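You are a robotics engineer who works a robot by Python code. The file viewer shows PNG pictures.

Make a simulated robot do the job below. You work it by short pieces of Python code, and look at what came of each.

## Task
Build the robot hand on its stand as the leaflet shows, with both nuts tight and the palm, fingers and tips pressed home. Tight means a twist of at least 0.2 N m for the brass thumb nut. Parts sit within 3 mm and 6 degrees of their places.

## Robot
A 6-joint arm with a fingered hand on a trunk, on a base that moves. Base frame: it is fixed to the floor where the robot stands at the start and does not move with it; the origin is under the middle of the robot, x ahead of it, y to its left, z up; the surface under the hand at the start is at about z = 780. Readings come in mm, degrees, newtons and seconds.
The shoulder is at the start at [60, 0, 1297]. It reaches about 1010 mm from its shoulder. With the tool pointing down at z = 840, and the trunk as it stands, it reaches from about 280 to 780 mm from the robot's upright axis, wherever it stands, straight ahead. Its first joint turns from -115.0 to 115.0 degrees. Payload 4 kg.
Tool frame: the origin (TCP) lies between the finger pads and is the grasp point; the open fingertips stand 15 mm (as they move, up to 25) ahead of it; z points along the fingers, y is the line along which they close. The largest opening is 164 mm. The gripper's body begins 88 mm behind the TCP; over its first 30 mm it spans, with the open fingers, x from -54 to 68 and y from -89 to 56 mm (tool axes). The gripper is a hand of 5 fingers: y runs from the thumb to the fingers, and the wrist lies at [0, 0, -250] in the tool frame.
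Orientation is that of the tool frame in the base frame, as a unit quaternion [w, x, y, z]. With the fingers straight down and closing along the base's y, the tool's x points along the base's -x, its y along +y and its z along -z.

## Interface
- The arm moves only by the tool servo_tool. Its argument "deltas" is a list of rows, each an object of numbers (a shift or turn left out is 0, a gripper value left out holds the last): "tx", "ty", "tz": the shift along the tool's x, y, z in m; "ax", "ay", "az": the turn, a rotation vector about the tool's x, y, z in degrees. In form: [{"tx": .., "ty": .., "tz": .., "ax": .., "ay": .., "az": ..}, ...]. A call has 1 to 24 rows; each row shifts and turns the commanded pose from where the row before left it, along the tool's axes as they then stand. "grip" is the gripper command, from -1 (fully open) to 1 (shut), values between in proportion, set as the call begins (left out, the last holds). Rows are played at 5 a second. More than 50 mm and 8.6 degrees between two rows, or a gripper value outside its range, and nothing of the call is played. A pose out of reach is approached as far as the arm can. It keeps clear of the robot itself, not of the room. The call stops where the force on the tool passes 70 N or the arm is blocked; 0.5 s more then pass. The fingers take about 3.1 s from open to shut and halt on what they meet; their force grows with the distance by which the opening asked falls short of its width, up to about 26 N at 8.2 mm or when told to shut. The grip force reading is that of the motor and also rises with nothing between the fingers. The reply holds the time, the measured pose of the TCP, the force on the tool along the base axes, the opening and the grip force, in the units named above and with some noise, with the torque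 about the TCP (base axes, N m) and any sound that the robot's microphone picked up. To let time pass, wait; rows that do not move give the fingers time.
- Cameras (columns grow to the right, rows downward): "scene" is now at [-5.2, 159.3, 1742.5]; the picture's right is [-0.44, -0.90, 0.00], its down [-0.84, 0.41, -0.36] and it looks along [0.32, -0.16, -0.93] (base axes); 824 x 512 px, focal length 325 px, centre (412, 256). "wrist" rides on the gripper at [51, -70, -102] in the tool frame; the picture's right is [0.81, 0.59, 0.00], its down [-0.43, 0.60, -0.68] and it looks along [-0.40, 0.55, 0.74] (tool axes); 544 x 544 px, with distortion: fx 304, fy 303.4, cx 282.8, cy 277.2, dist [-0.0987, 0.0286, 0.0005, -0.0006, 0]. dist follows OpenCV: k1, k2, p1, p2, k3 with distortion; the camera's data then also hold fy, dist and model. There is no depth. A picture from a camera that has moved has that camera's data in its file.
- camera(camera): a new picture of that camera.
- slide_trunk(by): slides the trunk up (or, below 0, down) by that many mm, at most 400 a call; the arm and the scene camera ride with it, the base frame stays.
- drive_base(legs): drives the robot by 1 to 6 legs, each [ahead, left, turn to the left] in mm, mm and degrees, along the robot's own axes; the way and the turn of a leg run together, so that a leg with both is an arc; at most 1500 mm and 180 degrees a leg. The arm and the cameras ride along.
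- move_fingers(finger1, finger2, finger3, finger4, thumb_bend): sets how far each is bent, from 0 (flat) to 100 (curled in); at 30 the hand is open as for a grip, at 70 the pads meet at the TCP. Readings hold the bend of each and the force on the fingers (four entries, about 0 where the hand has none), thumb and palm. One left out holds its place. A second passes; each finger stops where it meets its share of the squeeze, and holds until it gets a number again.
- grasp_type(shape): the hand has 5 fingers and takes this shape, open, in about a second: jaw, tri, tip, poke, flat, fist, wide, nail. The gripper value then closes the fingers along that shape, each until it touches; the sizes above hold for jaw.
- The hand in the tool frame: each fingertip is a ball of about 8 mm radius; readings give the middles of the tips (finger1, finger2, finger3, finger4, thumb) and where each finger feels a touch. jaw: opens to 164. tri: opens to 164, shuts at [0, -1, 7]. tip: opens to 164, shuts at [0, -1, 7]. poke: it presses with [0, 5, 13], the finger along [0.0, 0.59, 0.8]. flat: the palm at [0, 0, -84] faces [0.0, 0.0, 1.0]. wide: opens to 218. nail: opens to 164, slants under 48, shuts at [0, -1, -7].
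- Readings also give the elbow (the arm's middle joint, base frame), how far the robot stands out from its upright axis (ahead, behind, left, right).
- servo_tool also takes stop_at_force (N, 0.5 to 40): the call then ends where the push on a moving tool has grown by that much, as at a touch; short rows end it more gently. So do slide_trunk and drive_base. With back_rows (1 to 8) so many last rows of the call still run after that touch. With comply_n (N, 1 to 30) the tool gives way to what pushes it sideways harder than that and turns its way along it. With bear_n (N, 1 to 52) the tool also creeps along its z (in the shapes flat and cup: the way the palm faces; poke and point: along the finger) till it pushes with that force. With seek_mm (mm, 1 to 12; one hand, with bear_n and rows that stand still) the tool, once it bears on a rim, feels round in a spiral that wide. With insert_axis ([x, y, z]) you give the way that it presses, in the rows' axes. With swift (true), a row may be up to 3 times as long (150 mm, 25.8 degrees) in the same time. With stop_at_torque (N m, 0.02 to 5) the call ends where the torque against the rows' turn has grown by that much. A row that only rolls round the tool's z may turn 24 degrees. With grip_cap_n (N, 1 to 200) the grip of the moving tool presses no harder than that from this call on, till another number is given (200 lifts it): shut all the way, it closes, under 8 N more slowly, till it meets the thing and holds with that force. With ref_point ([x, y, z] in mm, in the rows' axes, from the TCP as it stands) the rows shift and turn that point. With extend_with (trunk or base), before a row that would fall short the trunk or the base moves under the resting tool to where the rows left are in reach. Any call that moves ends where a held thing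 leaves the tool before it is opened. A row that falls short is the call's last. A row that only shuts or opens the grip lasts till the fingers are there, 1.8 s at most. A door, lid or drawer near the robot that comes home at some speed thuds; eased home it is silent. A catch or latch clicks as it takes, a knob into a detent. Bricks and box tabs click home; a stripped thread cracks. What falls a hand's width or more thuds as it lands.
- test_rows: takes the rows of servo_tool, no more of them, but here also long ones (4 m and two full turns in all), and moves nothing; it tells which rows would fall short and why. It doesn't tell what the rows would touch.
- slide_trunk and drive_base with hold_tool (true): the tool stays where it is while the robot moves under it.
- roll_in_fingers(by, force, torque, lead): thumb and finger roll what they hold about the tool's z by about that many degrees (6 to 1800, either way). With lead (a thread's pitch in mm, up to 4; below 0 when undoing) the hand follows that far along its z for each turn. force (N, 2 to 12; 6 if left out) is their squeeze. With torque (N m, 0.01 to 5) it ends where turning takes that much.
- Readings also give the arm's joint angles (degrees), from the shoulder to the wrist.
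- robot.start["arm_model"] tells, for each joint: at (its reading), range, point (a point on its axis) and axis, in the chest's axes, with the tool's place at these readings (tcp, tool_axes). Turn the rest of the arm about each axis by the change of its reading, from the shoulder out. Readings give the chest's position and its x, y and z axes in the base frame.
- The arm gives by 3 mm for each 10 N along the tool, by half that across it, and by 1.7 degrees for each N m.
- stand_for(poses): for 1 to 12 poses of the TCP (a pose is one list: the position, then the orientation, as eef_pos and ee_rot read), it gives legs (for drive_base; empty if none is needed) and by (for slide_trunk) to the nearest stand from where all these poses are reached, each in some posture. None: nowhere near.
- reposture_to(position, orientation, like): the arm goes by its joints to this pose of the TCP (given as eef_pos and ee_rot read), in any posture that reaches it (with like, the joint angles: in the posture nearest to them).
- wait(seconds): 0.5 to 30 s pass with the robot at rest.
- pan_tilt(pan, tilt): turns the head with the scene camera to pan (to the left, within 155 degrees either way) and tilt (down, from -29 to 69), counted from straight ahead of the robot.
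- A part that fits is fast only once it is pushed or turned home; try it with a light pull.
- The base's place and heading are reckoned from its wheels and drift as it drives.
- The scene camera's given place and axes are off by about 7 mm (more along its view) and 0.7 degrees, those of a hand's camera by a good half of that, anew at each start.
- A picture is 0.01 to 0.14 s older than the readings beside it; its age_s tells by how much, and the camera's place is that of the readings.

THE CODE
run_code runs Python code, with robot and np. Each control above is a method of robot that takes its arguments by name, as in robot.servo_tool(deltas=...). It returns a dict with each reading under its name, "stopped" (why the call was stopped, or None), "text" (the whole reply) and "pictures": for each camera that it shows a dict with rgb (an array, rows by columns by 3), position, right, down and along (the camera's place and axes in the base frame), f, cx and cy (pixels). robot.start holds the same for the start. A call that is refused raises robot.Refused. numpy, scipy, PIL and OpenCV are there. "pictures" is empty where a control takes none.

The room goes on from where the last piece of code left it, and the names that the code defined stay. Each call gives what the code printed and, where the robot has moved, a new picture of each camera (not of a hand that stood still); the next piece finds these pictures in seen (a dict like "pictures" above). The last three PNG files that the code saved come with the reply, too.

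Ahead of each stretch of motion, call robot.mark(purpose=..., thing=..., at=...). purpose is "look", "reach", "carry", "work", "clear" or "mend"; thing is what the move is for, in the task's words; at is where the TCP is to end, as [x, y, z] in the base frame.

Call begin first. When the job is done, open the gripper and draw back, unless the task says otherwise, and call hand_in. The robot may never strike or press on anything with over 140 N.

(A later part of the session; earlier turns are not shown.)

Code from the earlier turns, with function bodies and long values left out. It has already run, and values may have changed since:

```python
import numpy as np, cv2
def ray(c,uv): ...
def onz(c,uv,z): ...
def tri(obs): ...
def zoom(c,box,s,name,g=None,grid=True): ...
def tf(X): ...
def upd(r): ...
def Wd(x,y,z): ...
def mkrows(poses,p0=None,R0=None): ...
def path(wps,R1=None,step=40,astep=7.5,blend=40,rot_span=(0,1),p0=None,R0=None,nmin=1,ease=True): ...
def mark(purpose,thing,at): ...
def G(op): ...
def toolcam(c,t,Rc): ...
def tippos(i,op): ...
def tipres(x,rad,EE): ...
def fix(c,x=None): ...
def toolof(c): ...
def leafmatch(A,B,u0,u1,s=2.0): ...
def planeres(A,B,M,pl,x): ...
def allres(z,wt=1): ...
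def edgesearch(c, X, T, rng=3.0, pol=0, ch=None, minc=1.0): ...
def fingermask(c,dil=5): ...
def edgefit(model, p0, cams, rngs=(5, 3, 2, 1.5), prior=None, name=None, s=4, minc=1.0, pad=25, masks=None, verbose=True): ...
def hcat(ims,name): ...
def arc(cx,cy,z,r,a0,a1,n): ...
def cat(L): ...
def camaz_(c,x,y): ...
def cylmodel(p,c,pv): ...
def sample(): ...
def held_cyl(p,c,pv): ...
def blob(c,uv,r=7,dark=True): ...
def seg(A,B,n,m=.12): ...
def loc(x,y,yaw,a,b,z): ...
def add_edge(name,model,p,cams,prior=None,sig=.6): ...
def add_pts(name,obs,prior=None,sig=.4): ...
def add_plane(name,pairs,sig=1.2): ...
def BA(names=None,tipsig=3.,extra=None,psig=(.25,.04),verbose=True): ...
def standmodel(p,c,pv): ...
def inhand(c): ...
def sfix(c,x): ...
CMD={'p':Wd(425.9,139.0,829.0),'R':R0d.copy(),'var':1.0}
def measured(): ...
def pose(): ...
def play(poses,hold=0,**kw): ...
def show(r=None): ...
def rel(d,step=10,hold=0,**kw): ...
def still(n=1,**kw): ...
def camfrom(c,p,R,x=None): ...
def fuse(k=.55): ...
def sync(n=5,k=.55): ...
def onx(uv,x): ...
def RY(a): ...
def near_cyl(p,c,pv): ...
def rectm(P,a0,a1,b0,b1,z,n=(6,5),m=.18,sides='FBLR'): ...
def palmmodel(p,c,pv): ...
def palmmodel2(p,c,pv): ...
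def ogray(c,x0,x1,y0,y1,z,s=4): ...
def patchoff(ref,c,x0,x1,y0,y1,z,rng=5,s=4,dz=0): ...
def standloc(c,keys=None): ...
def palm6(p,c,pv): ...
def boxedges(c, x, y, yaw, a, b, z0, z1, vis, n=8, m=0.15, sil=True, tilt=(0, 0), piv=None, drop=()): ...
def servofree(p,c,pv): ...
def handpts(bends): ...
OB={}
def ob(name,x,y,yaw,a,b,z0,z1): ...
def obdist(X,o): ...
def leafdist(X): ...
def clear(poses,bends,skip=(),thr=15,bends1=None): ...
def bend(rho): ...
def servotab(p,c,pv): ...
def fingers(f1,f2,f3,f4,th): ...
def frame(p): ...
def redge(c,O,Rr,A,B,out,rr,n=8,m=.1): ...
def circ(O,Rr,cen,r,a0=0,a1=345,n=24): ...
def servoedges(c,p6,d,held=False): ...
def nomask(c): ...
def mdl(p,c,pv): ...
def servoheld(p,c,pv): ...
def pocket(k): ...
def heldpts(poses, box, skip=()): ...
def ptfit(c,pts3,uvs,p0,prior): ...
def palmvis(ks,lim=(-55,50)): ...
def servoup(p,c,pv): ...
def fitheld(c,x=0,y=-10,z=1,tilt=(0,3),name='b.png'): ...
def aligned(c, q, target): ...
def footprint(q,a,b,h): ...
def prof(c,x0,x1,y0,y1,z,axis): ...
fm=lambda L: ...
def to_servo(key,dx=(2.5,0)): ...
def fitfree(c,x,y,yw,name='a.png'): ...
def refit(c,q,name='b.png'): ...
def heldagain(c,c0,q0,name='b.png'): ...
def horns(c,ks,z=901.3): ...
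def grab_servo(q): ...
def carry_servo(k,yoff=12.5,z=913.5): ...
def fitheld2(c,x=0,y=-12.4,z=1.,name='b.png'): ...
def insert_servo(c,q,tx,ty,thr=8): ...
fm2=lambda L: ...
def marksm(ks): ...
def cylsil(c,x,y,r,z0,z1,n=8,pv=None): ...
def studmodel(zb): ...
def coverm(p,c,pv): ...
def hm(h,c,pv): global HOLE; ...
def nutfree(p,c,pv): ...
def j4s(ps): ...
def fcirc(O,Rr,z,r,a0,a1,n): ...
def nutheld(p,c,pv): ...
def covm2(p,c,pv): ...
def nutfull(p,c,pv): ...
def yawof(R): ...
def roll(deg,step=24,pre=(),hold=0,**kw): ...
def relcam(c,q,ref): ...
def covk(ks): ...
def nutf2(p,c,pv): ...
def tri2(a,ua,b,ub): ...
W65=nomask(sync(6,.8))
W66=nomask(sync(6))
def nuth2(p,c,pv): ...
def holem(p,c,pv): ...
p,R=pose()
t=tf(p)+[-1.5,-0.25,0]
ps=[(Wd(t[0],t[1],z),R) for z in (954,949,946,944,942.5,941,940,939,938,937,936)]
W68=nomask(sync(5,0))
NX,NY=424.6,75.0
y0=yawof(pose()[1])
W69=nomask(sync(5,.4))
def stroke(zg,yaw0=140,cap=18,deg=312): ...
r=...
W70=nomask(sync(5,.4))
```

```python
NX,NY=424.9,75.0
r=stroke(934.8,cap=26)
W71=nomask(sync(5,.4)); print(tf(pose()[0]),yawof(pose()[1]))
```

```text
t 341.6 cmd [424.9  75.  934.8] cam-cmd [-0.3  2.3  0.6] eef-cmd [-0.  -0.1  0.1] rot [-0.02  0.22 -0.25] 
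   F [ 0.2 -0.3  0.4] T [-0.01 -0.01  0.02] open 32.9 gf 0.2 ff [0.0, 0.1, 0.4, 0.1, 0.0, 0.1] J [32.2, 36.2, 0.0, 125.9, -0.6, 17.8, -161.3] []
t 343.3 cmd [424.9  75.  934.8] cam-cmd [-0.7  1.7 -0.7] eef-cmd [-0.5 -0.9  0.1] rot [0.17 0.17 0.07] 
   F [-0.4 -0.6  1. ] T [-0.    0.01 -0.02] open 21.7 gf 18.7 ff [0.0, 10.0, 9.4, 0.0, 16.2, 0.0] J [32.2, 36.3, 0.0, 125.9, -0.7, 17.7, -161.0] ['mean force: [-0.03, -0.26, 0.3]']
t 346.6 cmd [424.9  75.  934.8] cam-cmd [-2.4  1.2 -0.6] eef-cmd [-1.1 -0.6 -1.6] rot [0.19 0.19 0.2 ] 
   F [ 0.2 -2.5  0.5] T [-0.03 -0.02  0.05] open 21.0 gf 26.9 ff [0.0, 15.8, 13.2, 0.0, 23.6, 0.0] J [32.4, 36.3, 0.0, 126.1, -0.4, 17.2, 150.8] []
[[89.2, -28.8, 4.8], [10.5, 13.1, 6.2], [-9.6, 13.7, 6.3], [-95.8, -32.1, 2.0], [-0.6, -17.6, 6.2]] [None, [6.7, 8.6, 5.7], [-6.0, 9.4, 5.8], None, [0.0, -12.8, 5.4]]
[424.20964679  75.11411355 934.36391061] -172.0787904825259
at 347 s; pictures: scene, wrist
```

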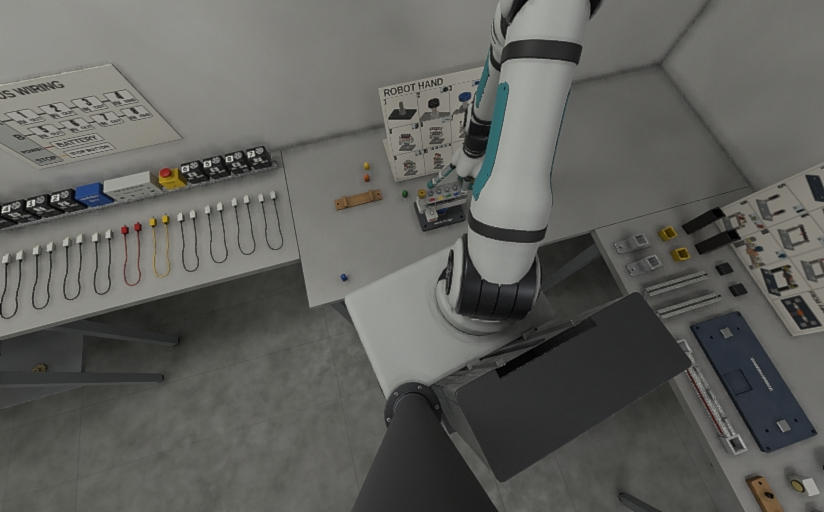

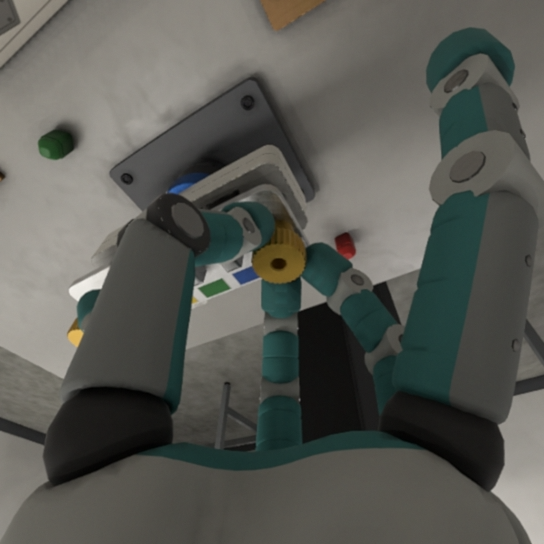

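```python
NX,NY=424.8,74.9
r=stroke(934.4,cap=26)
print(yawof(pose()[1]))
```

```text
t 351.1 cmd [424.8  74.9 934.4] cam-cmd [0.5 1.6 0.7] eef-cmd [-0.1 -0.1  1.1] rot [ 0.04  0.15 -0.58] 
   F [-0.2 -0.2  0.6] T [ 0.04 -0.   -0.01] open 33.0 gf 0.0 ff [0.0, 0.1, 0.3, 0.1, 0.1, 0.1] J [32.2, 36.3, 0.0, 125.8, -0.3, 17.8, -161.9] []
t 352.7 cmd [424.8  74.9 934.4] cam-cmd [-0.7  0.5 -0.3] eef-cmd [-0.   1.5 -0.3] rot [ 0.03  0.11 -0.36] 
   F [1.2 0.2 0.3] T [ 0.02 -0.05 -0.04] open 20.5 gf 26.3 ff [0.0, 13.9, 13.6, 0.1, 24.2, 0.1] J [32.3, 36.4, 0.0, 125.9, -0.3, 17.7, -161.8] ['mean force: [0.72, -0.39, 0.52]']
t 356.2 cmd [424.8  74.9 934.4] cam-cmd [-1.5  2.2 -1.9] eef-cmd [-0.6  0.8 -1.1] rot [-0.14 -0.08 -0.  ] 
   F [ 0.4  1.6 -0.8] T [ 0.02 -0.03  0.23] open 20.4 gf 26.1 ff [0.1, 16.8, 13.9, 0.0, 28.7, 0.1] J [32.2, 36.5, 0.0, 125.9, 0.0, 17.8, 146.7] ['stopped in row 14: the torque grew by the amount asked; the commanded pose is now the measured one']
[[99.7, -32.5, 0.1], [15.1, 12.5, 6.8], [-5.4, 14.0, 5.9], [-99.9, -32.9, -0.2], [0.0, -17.5, 6.0]] [None, [10.5, 9.1, 6.3], [-3.2, 10.3, 5.6], None, [1.2, -13.3, 6.7]]
-168.24519759254028
at 356 s; pictures: scene, wrist
```

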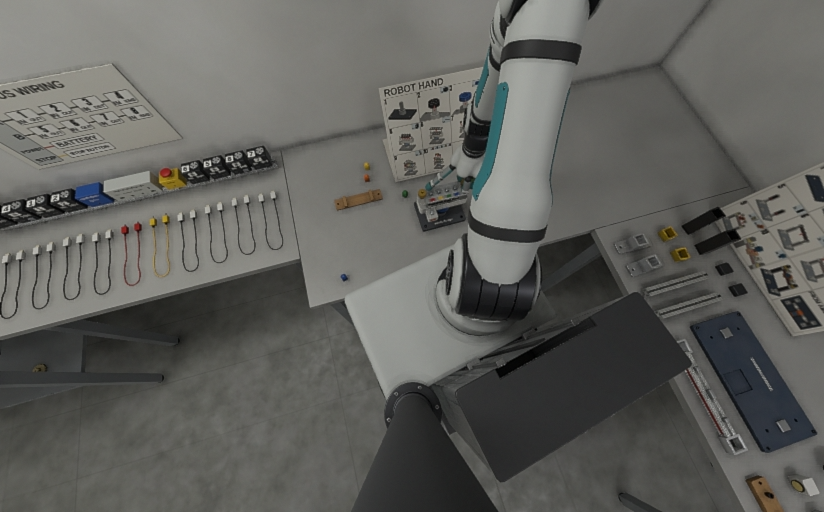

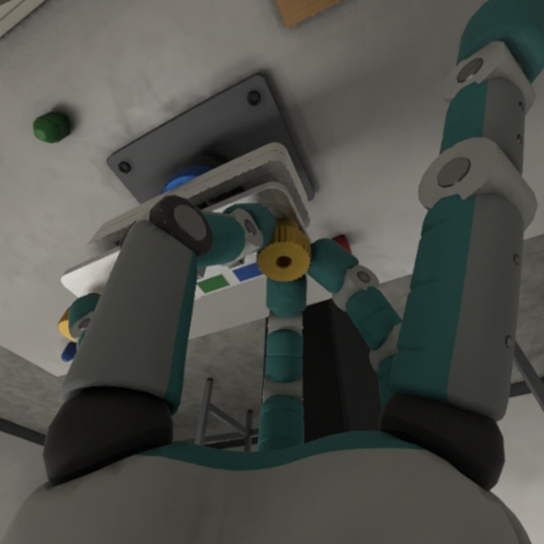

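```python
r=roll(20,step=2.5,hold=0,stop_at_torque=0.1); print(r['bend'],r['fingertips'],r['touch'],yawof(pose()[1]))
```

```text
t 358.7 cmd [424.8  74.9 934.4] cam-cmd [-0.6  4.3 -1.7] eef-cmd [ 0.4  3.1 -1.4] rot [-0.35  0.03  0.  ] 
   F [ 4.7  5.4 -0.5] T [ 0.04 -0.03  0.08] open 20.4 gf 26.4 ff [0.1, 9.1, 6.4, 0.0, 19.4, 0.0] J [31.9, 36.6, 0.0, 125.7, -0.4, 17.9, 157.1] ['stopped in row 5: the torque grew by the amount asked; the commanded pose is now the measured one']
[17.0, 69.0, 70.0, 17.0, 65.0] [[99.7, -32.5, 0.1], [-2.0, 17.4, 3.0], [-12.9, 4.7, 3.9], [-99.9, -32.9, -0.2], [-0.3, -16.0, 4.7]] [None, [0.1, 12.4, 3.0], [-8.9, 3.2, 4.1], None, [1.1, -11.7, 5.0]] -177.97110198233818
at 359 s; pictures: scene, wrist
```

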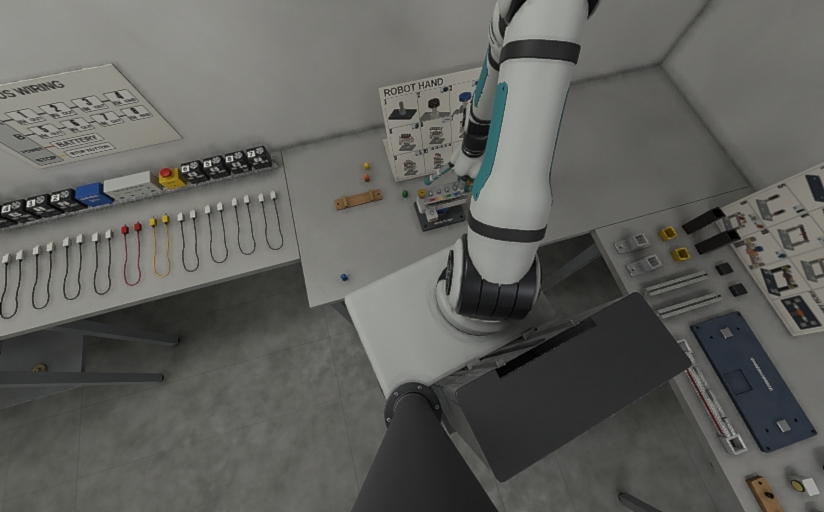

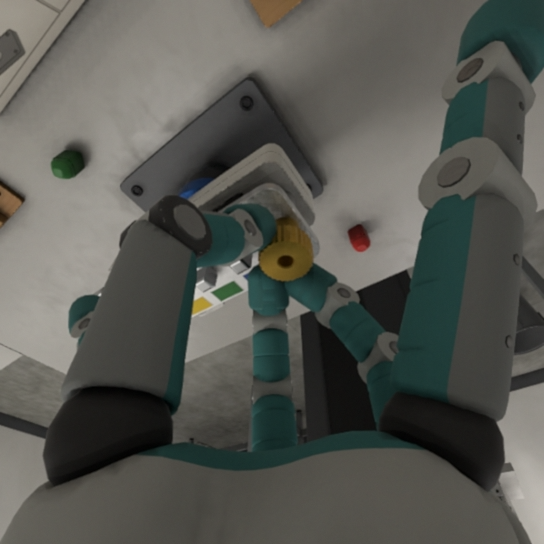

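```python
r=still(2,grip=G(36))
fuse(.7); p,R=pose(); y=yawof(R); print(tf(p),y)
back=(20-y)%360; n=int(np.ceil((back-12)/24))
up=(Wd(424.8,75.0,938),RY(y+6))
rows=mkrows([up])+[dict(az=-(back-12)/n)]*n+[dict(tz=.0036,az=-6.),dict(tx=0.)]
r=upd(robot.servo_tool(deltas=rows)); CMD['p'],CMD['R']=Wd(424.8,75.0,934.4),RY(20); show(r)
W72=nomask(sync(6,.5)); print(tf(pose()[0]),yawof(pose()[1]))
q=edgefit(nutf2,[425.3,74.5,932.5,12,7.2,25.2,11],[W72],rngs=(4,3,2,1.5),prior=[3,3,.3,.05,.05,.05,.05],name='a.png')
```

```text
t 360.7 cmd [424.8  74.9 934.4] cam-cmd [ 0.3  2.6 -1.4] eef-cmd [ 0.2  2.2 -0.9] rot [-0.4   0.15  0.06] 
   F [-0.7 -0.2 -0.7] T [ 0.04 -0.    0.01] open 35.2 gf 0.1 ff [0.0, 0.0, 0.1, 0.0, 0.1, 0.0] J [31.9, 36.6, 0.0, 125.6, -0.6, 18.0, 157.3] ['mean force: [3.03, 2.84, -1.06]']
[424.97659232  76.6061999  933.59195054] -178.01498851197945
t 363.3 cmd [424.8  75.  934.4] cam-cmd [ 0.5  0.4 -0.5] eef-cmd [-1.4  0.3  1.2] rot [ 0.08 -0.07  0.16] 
   F [ 1.1 -0.4  1.2] T [ 0.01 -0.01 -0.01] open 35.2 gf 0.0 ff [0.1, 0.0, 0.1, 0.0, 0.0, 0.1] J [32.3, 36.4, 0.0, 125.9, -0.1, 17.6, -41.5] []
[424.5707494   75.17075464 934.57768956] 19.919709357132216
fit [426.44  73.25 932.51  12.     7.2   25.2   11.  ] rms 0.41 med 0.21 n 72
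at 363 s; pictures: scene, wrist, a.png
```

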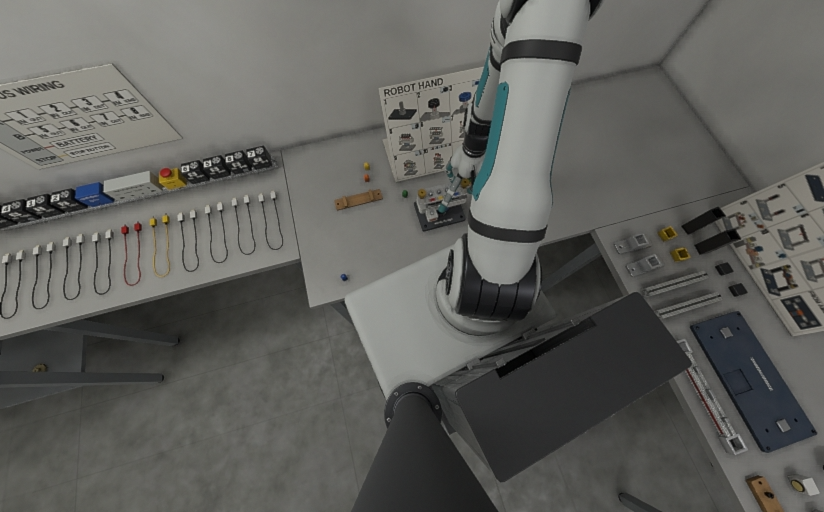

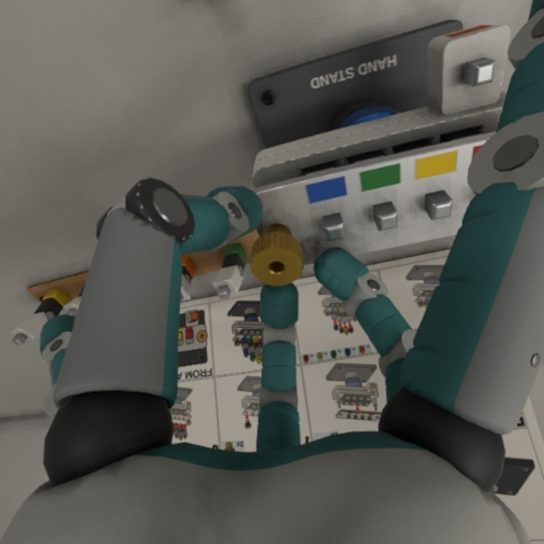

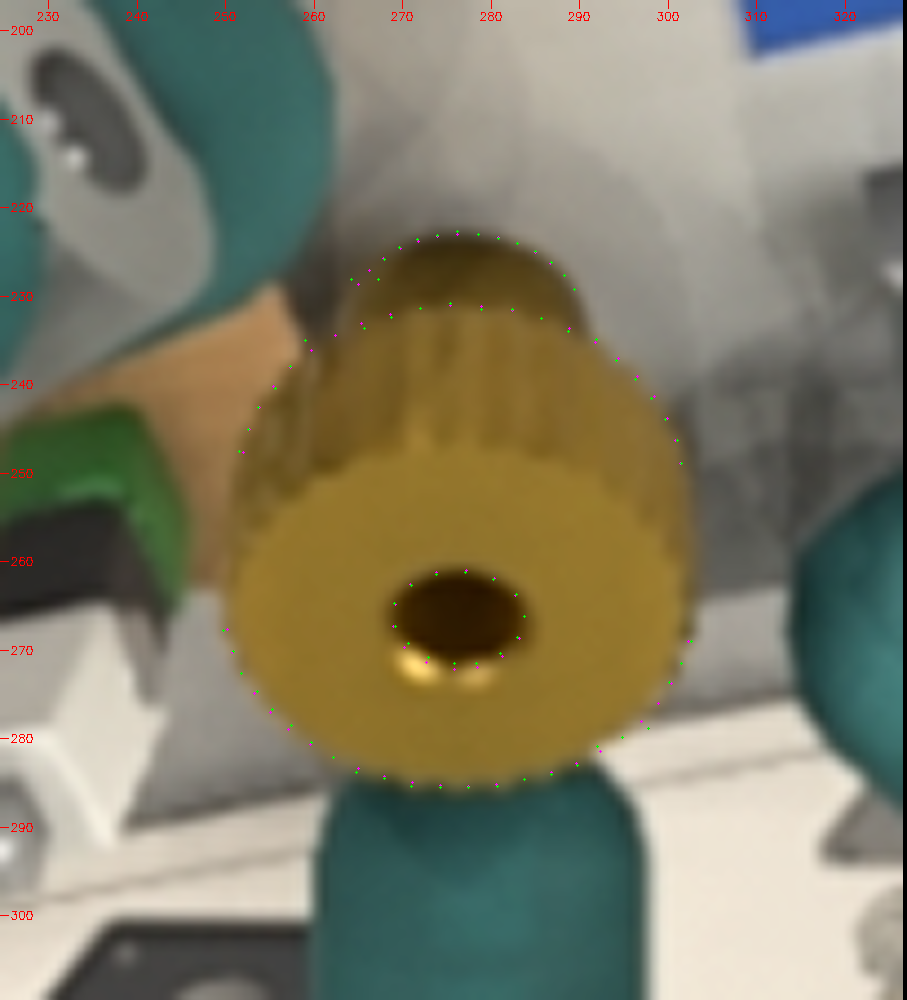

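```python
p,R=pose()
r=play([(p+Wd(1.4,-1.7,-.4),R)],hold=4,grip=1,grip_cap_n=26); show(r); print(r['fingertips'],r['touch'])
r=roll(72,step=6,hold=0,stop_at_torque=0.3); print(r['bend'],r['fingertips'],r['touch'],yawof(pose()[1]))
```

```text
t 364.7 cmd [426.   73.5 934.2] cam-cmd [-1.4  1.3 -1.9] eef-cmd [-0.7 -0.7 -0.6] rot [0.02 0.03 0.3 ] 
   F [ 1.2 -0.1 -0.2] T [ 0.03 -0.05 -0.01] open 18.3 gf 18.2 ff [0.0, 11.9, 11.4, 0.0, 17.1, 0.1] J [32.6, 36.5, 0.0, 125.7, 0.0, 17.7, -41.7] ['mean force: [0.8, 0.34, 0.68]']
[[105.6, -33.9, -5.2], [11.3, 13.9, 7.3], [-10.0, 13.7, 6.6], [-106.4, -34.0, -5.4], [-0.3, -16.8, 6.1]] [None, [6.9, 11.2, 6.7], [-6.4, 9.7, 8.0], None, [-0.7, -11.3, 5.8]]
t 367.1 cmd [426.   73.5 934.2] cam-cmd [-1.1  4.1 -1.4] eef-cmd [-0.   2.8 -1.1] rot [ 0.45  0.19 -0.  ] 
   F [ 3.1  8.1 -1.2] T [ 0.04 -0.04  0.18] open 17.7 gf 26.1 ff [0.1, 14.6, 21.4, 0.0, 23.5, 0.0] J [32.4, 36.7, 0.0, 125.4, 0.5, 18.4, -9.6] ['stopped in row 6: the torque grew by the amount asked; the commanded pose is now the measured one']
[27.0, 67.0, 65.0, 27.0, 65.0] [[89.2, -29.5, 4.7], [11.0, 11.5, 6.1], [-7.4, 15.2, 6.7], [-88.8, -28.8, 4.5], [-0.3, -16.8, 6.1]] [None, [6.8, 8.0, 6.4], [-7.4, 11.6, 6.9], None, [-1.1, -12.6, 6.4]] -12.69383990826266
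at 367 s; pictures: scene, wrist
```

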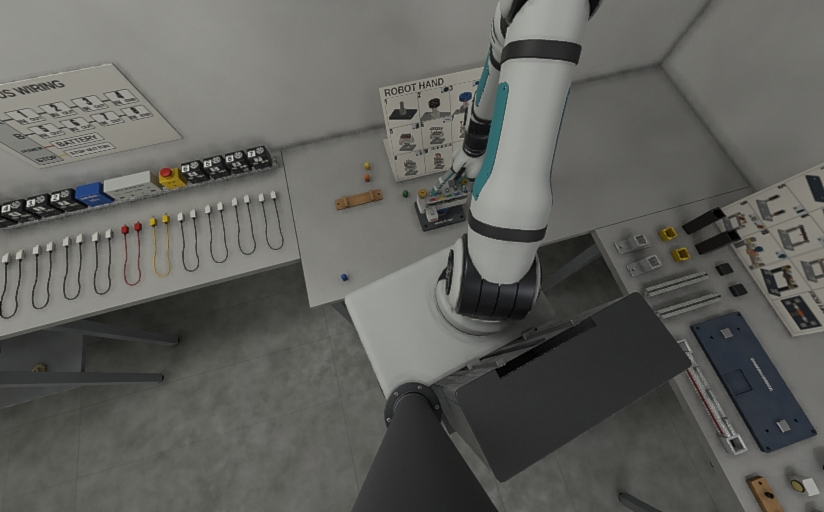

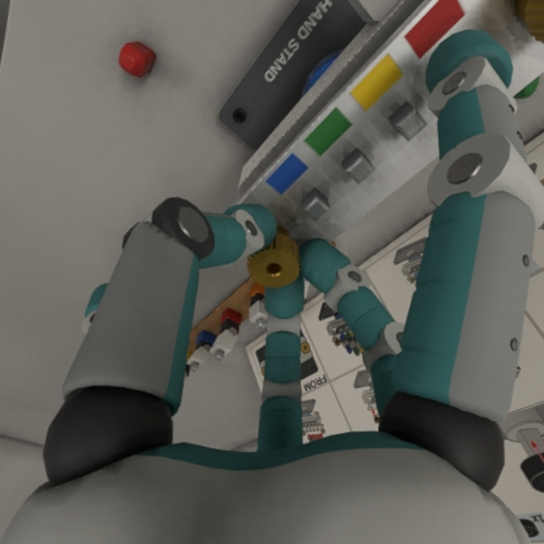

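```python
zoom(W66,(165,275,275,440),6,'a.png')
hcat([zoom(W65,(190,220,280,360),6,None),zoom(W72,(170,230,260,310),6,None)],'b.png')
hcat([zoom(W68,(120,0,220,90),6,None),zoom(W72,(0,270,90,360),6,None)],'c.png')
```

```text
at 367 s; pictures: a.png, b.png, c.png
```

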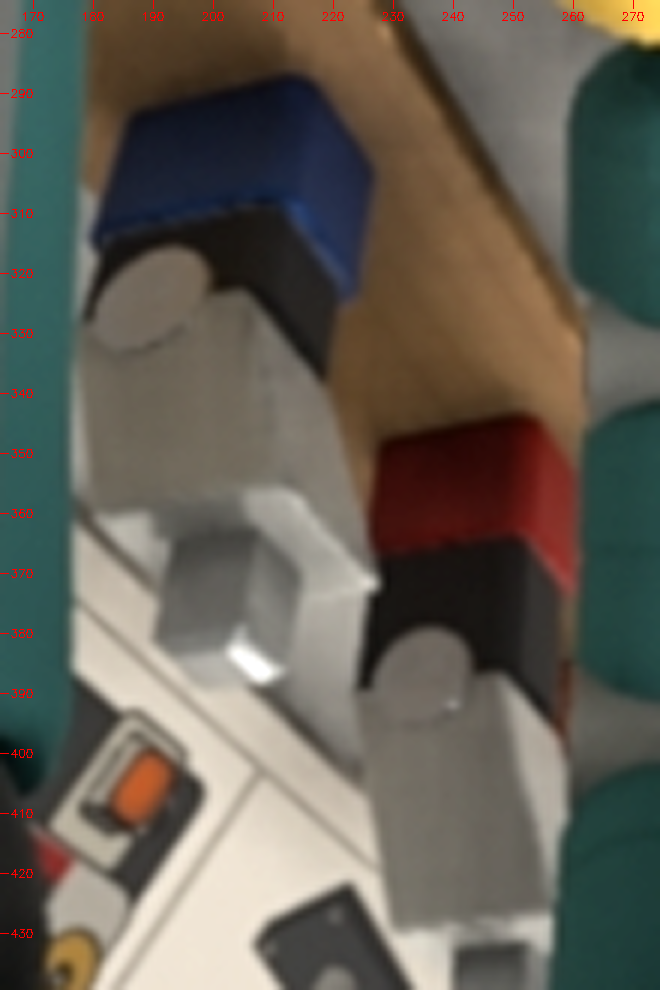

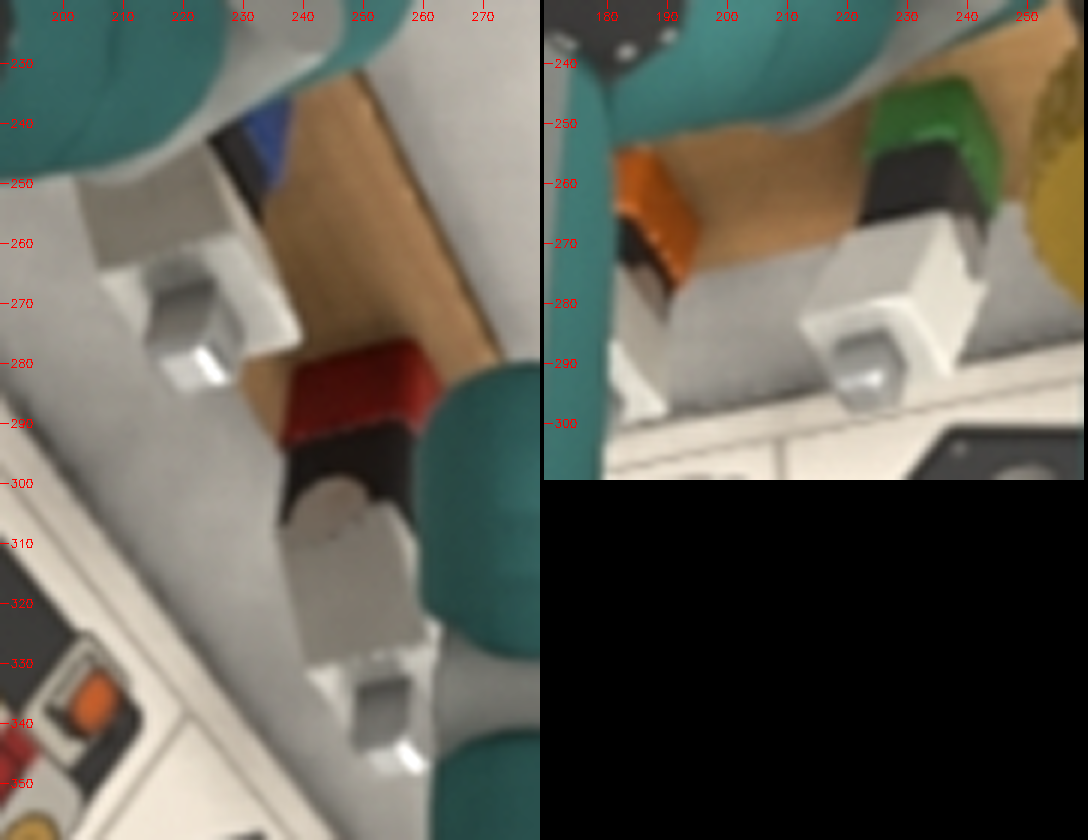

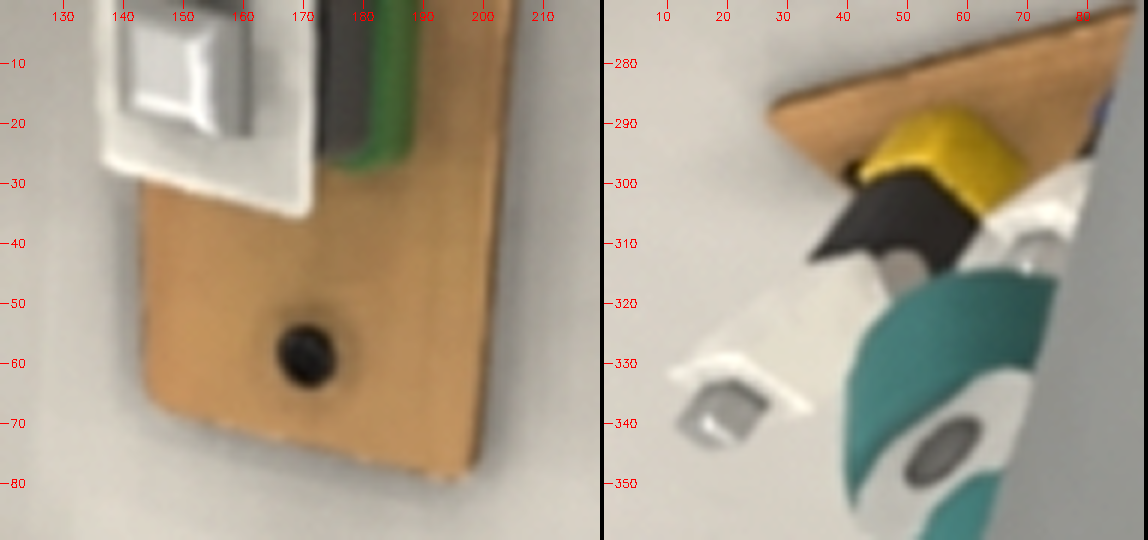

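```python
def ony(c,uv,y):
    d=tf(ray(c,uv)[0]); o=tf(c['position']); return o+d*(y-o[1])/d[1]
def onx(c,uv,x):
    d=tf(ray(c,uv)[0]); o=tf(c['position']); return o+d*(x-o[0])/d[0]
c=W66
print('screw',tf(onz(W66,(110.5,164),786)),tf(onz(W65,(159.7,123.5),786)), tf(tri([(W66,(110.5,164)),(W65,(159.7,123.5))])[0]))
for uv in((185.5,294),(214,287),(226.5,303),(228,347.7),(253,343.5)): print('foot',tf(onz(c,uv,786)).round(1))
for nm,ua,ub in(('blue white FR',(212.5,355.5),(228,258)),('BR',(179.5,359.5),(206,264)),('FL',(227.5,372),(240,276.5)),('red white BR',(229.5,429),(240.5,330.7)),('red FR',(255.5,427.5),(260,327.5)),('pegtop',(202.5,385.5),(221.5,282))):
    X,e=tri([(W66,ua),(W65,ub)]); print(nm,tf(X).round(1),e)
```

```text
screw [ 516.58381368 -269.35745457  786.        ] [ 517.57266388 -268.3877551   786.        ] [ 519.93774372 -268.01118087  780.96454162]
foot [ 525.6 -189.5  786. ]
foot [ 506.9 -189.7  786. ]
foot [ 505.8 -175.1  786. ]
foot [ 524.9 -131.4  786. ]
foot [ 506. -131.  786.]
blue white FR [ 501.6 -186.9  830.4] [array([-0.8, -0.1]), array([0.6, 0.1])]
BR [ 519.  -186.7  829.6] [array([0.8, 0.1]), array([-0.5, -0.1])]
FL [ 502.1 -168.1  828.8] [array([0.5, 0. ]), array([-0.3, -0. ])]
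red white BR [ 519.3 -125.2  841. ] [array([0.3, 0. ]), array([-0.2, -0. ])]
red FR [ 502.9 -125.1  841.8] [array([-0.1,  0. ]), array([ 0.1, -0. ])]
pegtop [ 511.  -175.4  838.7] [array([-0., -0.]), array([0., 0.])]
at 367 s; pictures: none, as the robot has not moved
```

```python
ob('nut2',425.3,74.3,0,24,24,906,933); OB.pop('postR',None)
mark('clear','brass thumb nut',Wd(426,76,962))
r=still(2,grip=G(40))
fuse(.7); t=tf(pose()[0]); print(t,yawof(pose()[1]))
ps=path([Wd(t[0],t[1],968),Wd(470,-40,955),Wd(511.5,-179.5,905),Wd(511.5,-179.5,831.5)],RY(0),step=42,blend=30,rot_span=(.1,.7))
print(len(ps),clear(ps,[0,60,60,0,60],thr=20))
```

```text
t 369.2 cmd [426.   73.5 934.2] cam-cmd [-1.1  2.4 -2.3] eef-cmd [-0.5  2.  -1.5] rot [0.49 0.18 0.08] 
   F [-0.4 -0.6  0.2] T [-0.01 -0.02  0.01] open 40.6 gf 0.1 ff [0.0, 0.0, 0.0, 0.0, 0.0, 0.0] J [32.2, 36.7, 0.0, 125.3, 0.2, 18.5, -9.2] ['mean force: [1.29, 2.19, -0.28]']
[425.40788447  75.03553684 932.87145216] -12.752681532282706
11 {'nut1': (15.2, 'f1.2', [425.0, 75.0, 947.0]), 'nut2': (4.4, 'f3.2', [425.0, 75.0, 947.0]), 'f_blue': (3.0, 'f3.2', [512.0, -180.0, 845.0]), 'f_yellow': (14.0, 'f4.1', [512.0, -180.0, 832.0])}
at 369 s; pictures: scene, wrist
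```

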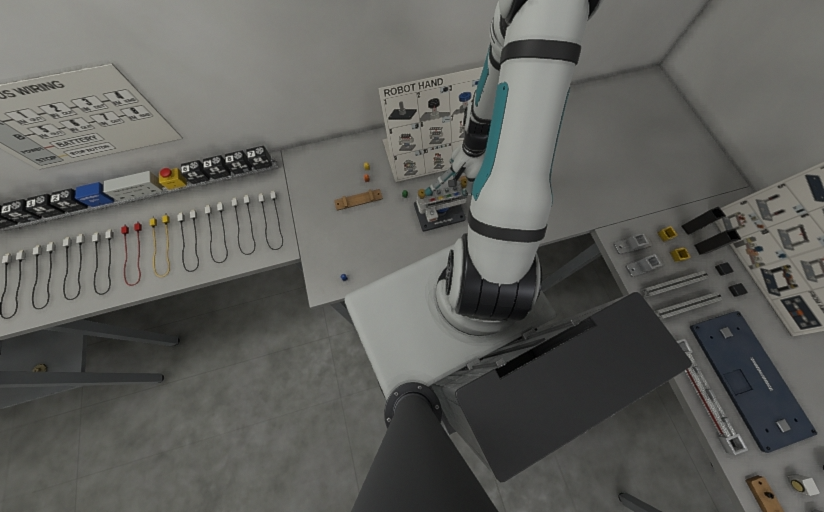

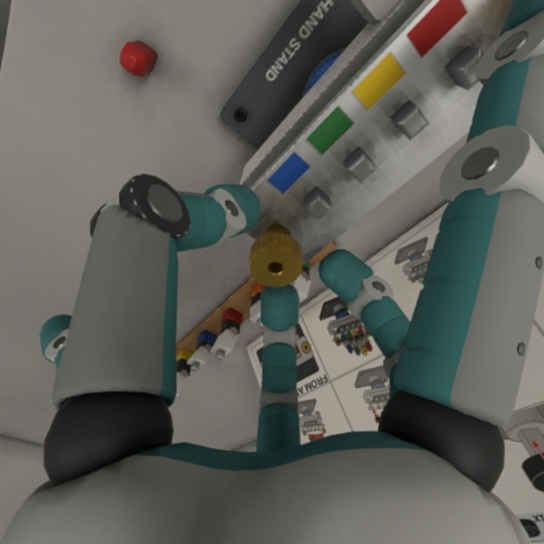

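```python
mark('reach','blue finger',Wd(511.5,-179.5,831.5))
ps=path([Wd(t[0],t[1],968),Wd(470,-40,955),Wd(511.5,-179.5,905),Wd(511.5,-179.5,861)],RY(0),step=42,blend=30,rot_span=(.1,.7))
r=play(ps,hold=1); show(r)
W73=nomask(sync(6,.75)); print(tf(pose()[0]),yawof(pose()[1]))
zoom(W73,(220,160,340,290),8,'a.png')
```

```text
t 372.0 cmd [ 511.5 -179.5  861. ] cam-cmd [-1.5 -2.   0.2] eef-cmd [-2.1 -2.4 -0.6] rot [-0.03  0.26  0.23] 
   F [ 0.3  0.6 -0.2] T [0.01 0.01 0.02] open 40.4 gf 0.0 ff [0.0, 0.0, 0.0, 0.0, 0.0, 0.1] J [52.1, 65.0, 0.0, 77.8, 0.4, 37.3, -41.6] []
[ 510.12917948 -181.15689583  860.86865645] -0.16952702912404793
at 372 s; pictures: scene, wrist, a.png
```

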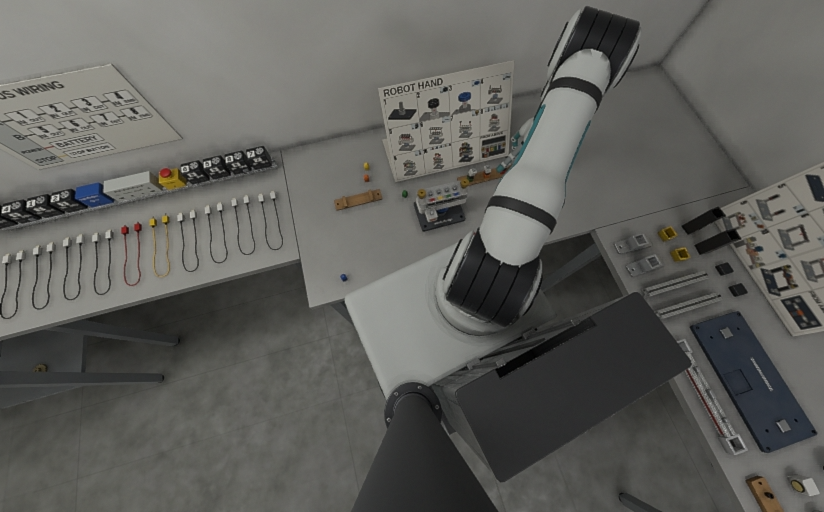

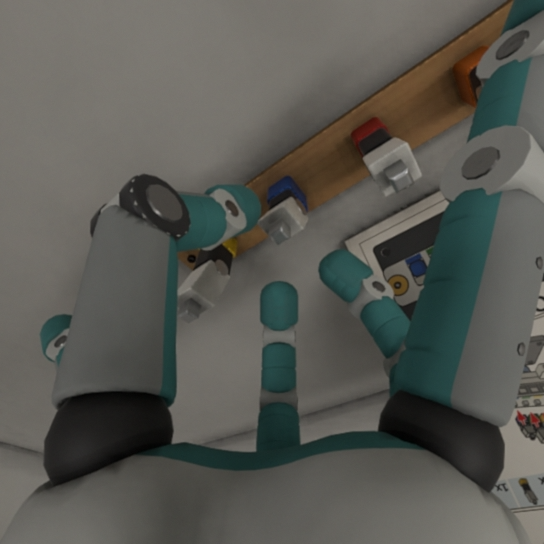

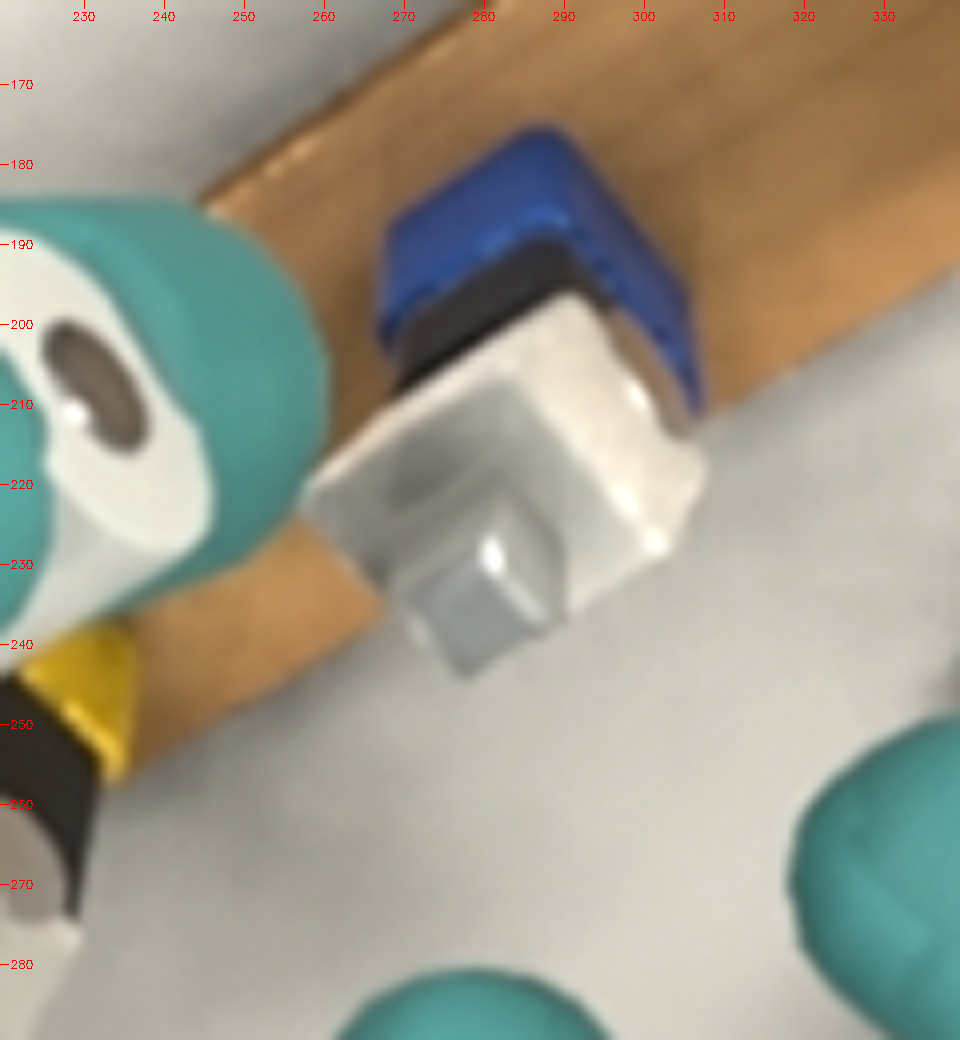

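```python
def prism_planes(z0,z1,h0,h1,a0,a1):
    # square prism, half size h0->h1, centre a0->a1 ; planes n.x<=d in local coords
    H=z1-z0; P=[([0,0,1],z1),([0,0,-1],-z0)]
    for s in(1,-1):
        k=((a1-a0)*s+(h1-h0))/H; P.append(([s,0,-k],s*a0+h0-k*z0))
        k=(h1-h0)/H; P.append(([0,s,-k],h0-k*z0))
    return np.array([p[0] for p in P],float),np.array([p[1] for p in P],float)
def occluded(Xl,Cl,pieces,shr=.45):
    occ=np.zeros(len(Xl),bool); D=Cl-Xl
    for pc in pieces:
        N,d=prism_planes(*pc); d=d-shr*np.linalg.norm(N,axis=1)*np.array([0.3,0.3,1,1,1,1]); num=d-Xl@N.T; den=D@N.T
        with np.errstate(divide='ignore',invalid='ignore'): t=num/den
        t0=np.max(np.where(den<0,t,0),axis=1); t1=np.min(np.where(den>0,t,1),axis=1); occ|=(np.maximum(t0,0.004)<t1)
    return occ
SH=dict(hb=10.,Hb=13.,hk=8.6,hw=8.9,d=6.,hp=4.25,rb=2.,rw=.6)
def fpieces(s): return [(0,s['Hb'],s['hb']-.4,s['hb']-.4,0,0),(s['Hb'],s['Hk'],s['hk'],s['hk'],0,0),(s['Hk'],s['Hw'],s['hw'],s['hw'],0,-s['d']),(s['Hw'],s['Hw']+s['Hp']-2,s['hp'],s['hp'],-s['d'],-s['d']),(s['Hw']+s['Hp']-2,s['Hw']+s['Hp'],s['hp'],s['hp']-1.2,-s['d'],-s['d'])]
def fedges(c,q,s,Cl,parts='bkwp'):
    O,Rr=frame(q); P=lambda a,b,z:O+Rr@np.array([a,b,z]); L=[]
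    hb,Hb,hk,Hk,hw,Hw,d,hp,Hp,rb,rw=[s[k] for k in('hb','Hb','hk','Hk','hw','Hw','d','hp','Hp','rb','rw')]
    sa=1 if Cl[0]>0 else -1; sb=1 if Cl[1]>0 else -1
    def sq(h,z,a0,near,n=7,m=.2):
        o=[]; u=sa if near else -sa; v=sb if near else -sb
        if not near or abs(Cl[0]-a0)>h+3: o.append(seg(P(a0+u*h,-h,z),P(a0+u*h,h,z),n,m))
        if not near or abs(Cl[1])>h+3: o.append(seg(P(a0-h,v*h,z),P(a0+h,v*h,z),n,m))
        return o
    def sil(h,z0,z1,a0,a1,r,n):
        o=[]
        cs=[(sa,-sb),(-sa,sb)]
        if abs(Cl[0]-a0)<h: cs=[(1,sb),(-1,sb)]
        if abs(Cl[1])<h: cs=[(sa,1),(sa,-1)]
        for i,j in cs: o.append(redge(c,O,Rr,(a0+i*(h-r),j*(h-r),z0),(a1+i*(h-r),j*(h-r),z1),(i,j,0),r,n,.15))
        return o
    if 'b' in parts: L+=sq(hb,0,0,True)+sil(hb,1,Hb-1,0,0,rb,6)+sq(hk,Hb,0,True,6,.25)
    if 'k' in parts: L+=sil(hk,Hb+2,Hk-3,0,0,rw,5)+[seg(P(-hw,-hw,Hk),P(-hw,hw,Hk),7,.2)]*int(Cl[0]<-hw)
    if 'w' in parts: L+=sil(hw,Hk+(Hw-Hk)*.3,Hw,-d*.3,-d,rw,7)+sq(hw,Hw,-d,False,9,.1)
    if 'p' in parts: L+=sq(hp-1.2,Hw+Hp,-d,False,4,.2)+sil(hp,Hw+2,Hw+Hp-2,-d,-d,.3,4)
    return cat(L)
def fmodel(getqs,parts='bkwp'):
    def m(p,c,pv):
        qv,sv=getqs(pv,c); Ov,Rv=frame(qv); Cl=Rv.T@(np.array(c['position'])-Ov)
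        key=(id(c),pv.tobytes())
        if key not in m.cache:
            Xv,_=fedges(c,qv,sv,Cl,parts); m.cache[key]=~occluded((Xv-Ov)@Rv,Cl,fpieces(sv))
        X,T=fedges(c,*getqs(p,c),Cl,parts); v=m.cache[key]; return X[v],T[v]
    m.cache={}; return m
def tealmask(c,d=2): c['_m']=fingermask(c,d); return c
cams=[tealmask(W73),tealmask(W66),tealmask(W65)]
keys=['hb','Hb','hk','Hk','hw','Hw','d','hp','Hp','rb']
def gq(p,c):
    i=[id(x) for x in cams].index(id(c)); s=dict(SH); s.update(zip(keys,p[10:])); return [p[3*i],p[3*i+1],p[3*i+2],p[9],0,0],s
p0=[515.3,-181,786, 516,-180,786, 516.3,-178.5,786, 0, 10,13,8.6,25,8.9,44,6,4.25,10,2]
pf=edgefit(fmodel(gq),p0,cams,rngs=(5,4,3,2,1.5),prior=[3,3,.5,3,3,2,3,3,2,2]+[2,3,2,5,2,3,2,1,3,1],name='a.png',pad=8)
print(dict(zip(keys,pf[10:].round(2))))
```

```text
fit [ 5.1366e+02 -1.7931e+02  7.8603e+02  5.1480e+02 -1.8001e+02  7.8425e+02
  5.1483e+02 -1.7931e+02  7.8517e+02  3.0000e-02  8.5100e+00  1.5180e+01
  6.9300e+00  2.9450e+01  8.7200e+00  4.7210e+01  5.8900e+00  3.9900e+00
  1.0100e+01  2.0800e+00] rms 0.43 med 0.19 n 228
{'hb': np.float64(8.51), 'Hb': np.float64(15.18), 'hk': np.float64(6.93), 'Hk': np.float64(29.45), 'hw': np.float64(8.72), 'Hw': np.float64(47.21), 'd': np.float64(5.89), 'hp': np.float64(3.99), 'Hp': np.float64(10.1), 'rb': np.float64(2.08)}
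at 372 s; pictures: a.png
```

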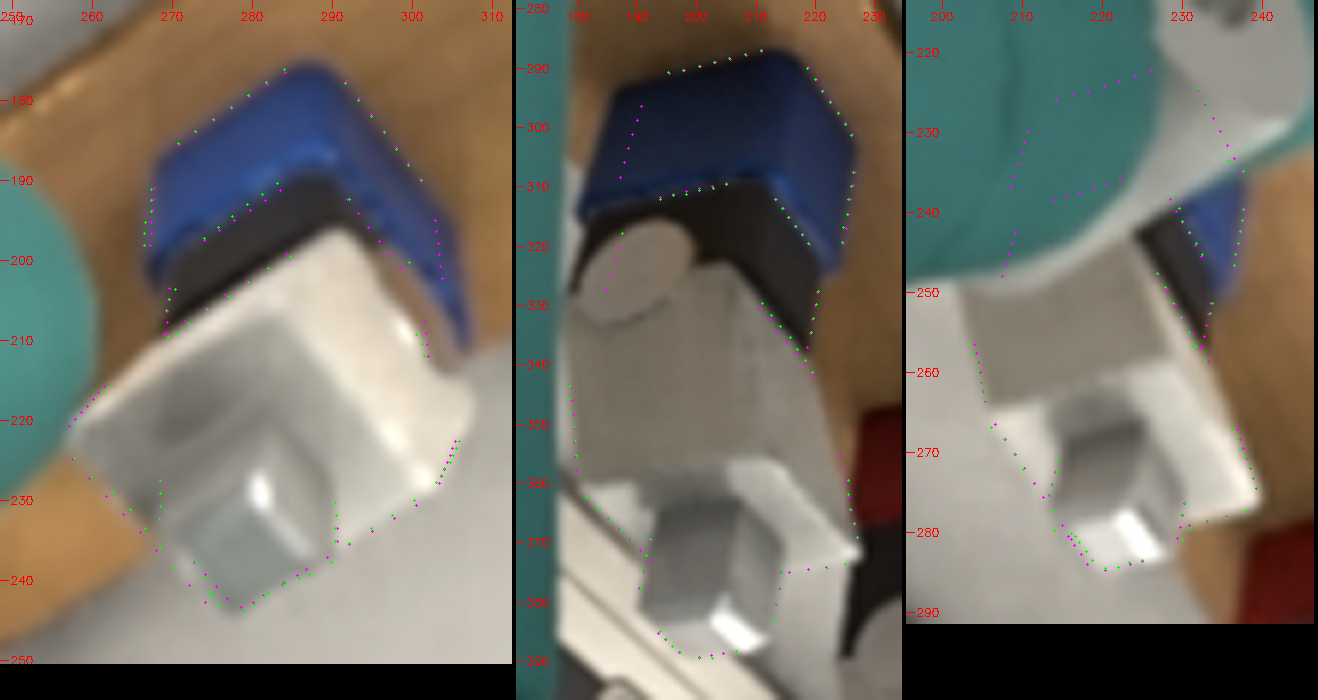

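```python
def prism_planes(z0,z1,ha,hb,a0,a1,tp=0):
    H=z1-z0; P=[([0,0,1],z1),([0,0,-1],-z0)]
    for s in(1,-1):
        k=((a1-a0)*s-tp)/H; P.append(([s,0,-k],s*a0+ha-k*z0))
        k=-tp/H; P.append(([0,s,-k],hb-k*z0))
    return np.array([p[0] for p in P],float),np.array([p[1] for p in P],float)
SH=dict(ba=10.5,bb=8.7,Hb=14.,ka=8.6,kb=7.5,Hk=28.,e=2.5,wa=8.7,wb=8.7,Hw=46,d=4.,hp=4.1,Hp=10.,rb=2.,rw=.6)
def fpieces(s): return [(0,s['Hb'],s['ba']-.4,s['bb']-.4,0,0),(s['Hb'],s['Hk'],s['ka'],s['kb'],0,s['e']),(s['Hk'],s['Hw'],s['wa'],s['wb'],s['e'],-s['d']),(s['Hw'],s['Hw']+s['Hp']-2,s['hp'],s['hp'],-s['d'],-s['d']),(s['Hw']+s['Hp']-2,s['Hw']+s['Hp'],s['hp'],s['hp'],-s['d'],-s['d'],1.2)]
def fedges(c,q,s,Cl,parts='bkwp'):
    O,Rr=frame(q); P=lambda a,b,z:O+Rr@np.array([a,b,z]); L=[]
    ba,bb,Hb,ka,kb,Hk,e,wa,wb,Hw,d,hp,Hp,rb,rw=[s[k] for k in('ba','bb','Hb','ka','kb','Hk','e','wa','wb','Hw','d','hp','Hp','rb','rw')]
    sa=1 if Cl[0]>0 else -1; sb=1 if Cl[1]>0 else -1; fa=abs(Cl[0])>14; fb=abs(Cl[1])>12
    def sq(ha,hb,z,a0,near,n=7,m=.2):
        o=[]; u=sa if near else -sa; v=sb if near else -sb
        if not near or fa: o.append(seg(P(a0+u*ha,-hb,z),P(a0+u*ha,hb,z),n,m))
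        if not near or fb: o.append(seg(P(a0-ha,v*hb,z),P(a0+ha,v*hb,z),n,m))
        return o
    def sil(ha,hb,z0,z1,a0,a1,r,n):
        o=[]; cs=[(sa,-sb),(-sa,sb)]
        if not fa: cs=[(1,sb),(-1,sb)]
        if not fb: cs=[(sa,1),(sa,-1)]
        for i,j in cs: o.append(redge(c,O,Rr,(a0+i*(ha-r),j*(hb-r),z0),(a1+i*(ha-r),j*(hb-r),z1),(i,j,0),r,n,.15))
        return o
    if 'b' in parts: L+=sq(ba,bb,0,0,True)+sil(ba,bb,1,Hb-1,0,0,rb,6)+sq(ka,kb,Hb,0,True,6,.25)
    if 'k' in parts:
        f=.55; L+=sil(ka,kb,Hb,Hb+(Hk-Hb)*f,0,e*f,rw,5)+[seg(P(e-wa,-wb,Hk),P(e-wa,wb,Hk),7,.2)]*int(Cl[0]<-14)
    if 'w' in parts: L+=sil(wa,wb,Hk+(Hw-Hk)*.3,Hw,e*.7-d*.3,-d,rw,7)+sq(wa,wb,Hw,-d,False,9,.1)
    if 'p' in parts: L+=sq(hp-1.2,hp-1.2,Hw+Hp,-d,False,4,.2)+sil(hp,hp,Hw+2,Hw+Hp-2,-d,-d,.3,4)
    return cat(L)
cams=[tealmask(W73),tealmask(W66),tealmask(W65)]
W65['_m'][:255,:]|=np.add.outer(np.arange(255)*1.0,np.arange(544)*.55)<367
keys=['ba','bb','Hb','ka','kb','Hk','e','wa','wb','Hw','d','hp','Hp','rb']
p0=[515.5,-179.5,786, 516.6,-180.2,784.5, 516.6,-179.3,785.5, 0]+[SH[k] for k in keys]
pf=edgefit(fmodel(gq),p0,cams,rngs=(4,3,2,1.5),prior=[3,3,.5,3,3,2,3,3,2,2]+[2,2,3,2,2,5,3,2,2,3,2,1,3,1],name='a.png',pad=8)
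print({k:float(v) for k,v in zip(keys,pf[10:].round(2))})
```

```text
fit [ 516.38 -180.15  786.02  515.01 -183.86  789.15  517.73 -178.43  784.42
    1.24   11.39    9.09   13.56    9.34    5.67   28.56   -2.      8.78
    8.63   44.01    6.47    2.59   14.71    4.14] rms 0.49 med 0.26 n 195
{'ba': 11.39, 'bb': 9.09, 'Hb': 13.56, 'ka': 9.34, 'kb': 5.67, 'Hk': 28.56, 'e': -2.0, 'wa': 8.78, 'wb': 8.63, 'Hw': 44.01, 'd': 6.47, 'hp': 2.59, 'Hp': 14.71, 'rb': 4.14}
at 372 s; pictures: a.png
```

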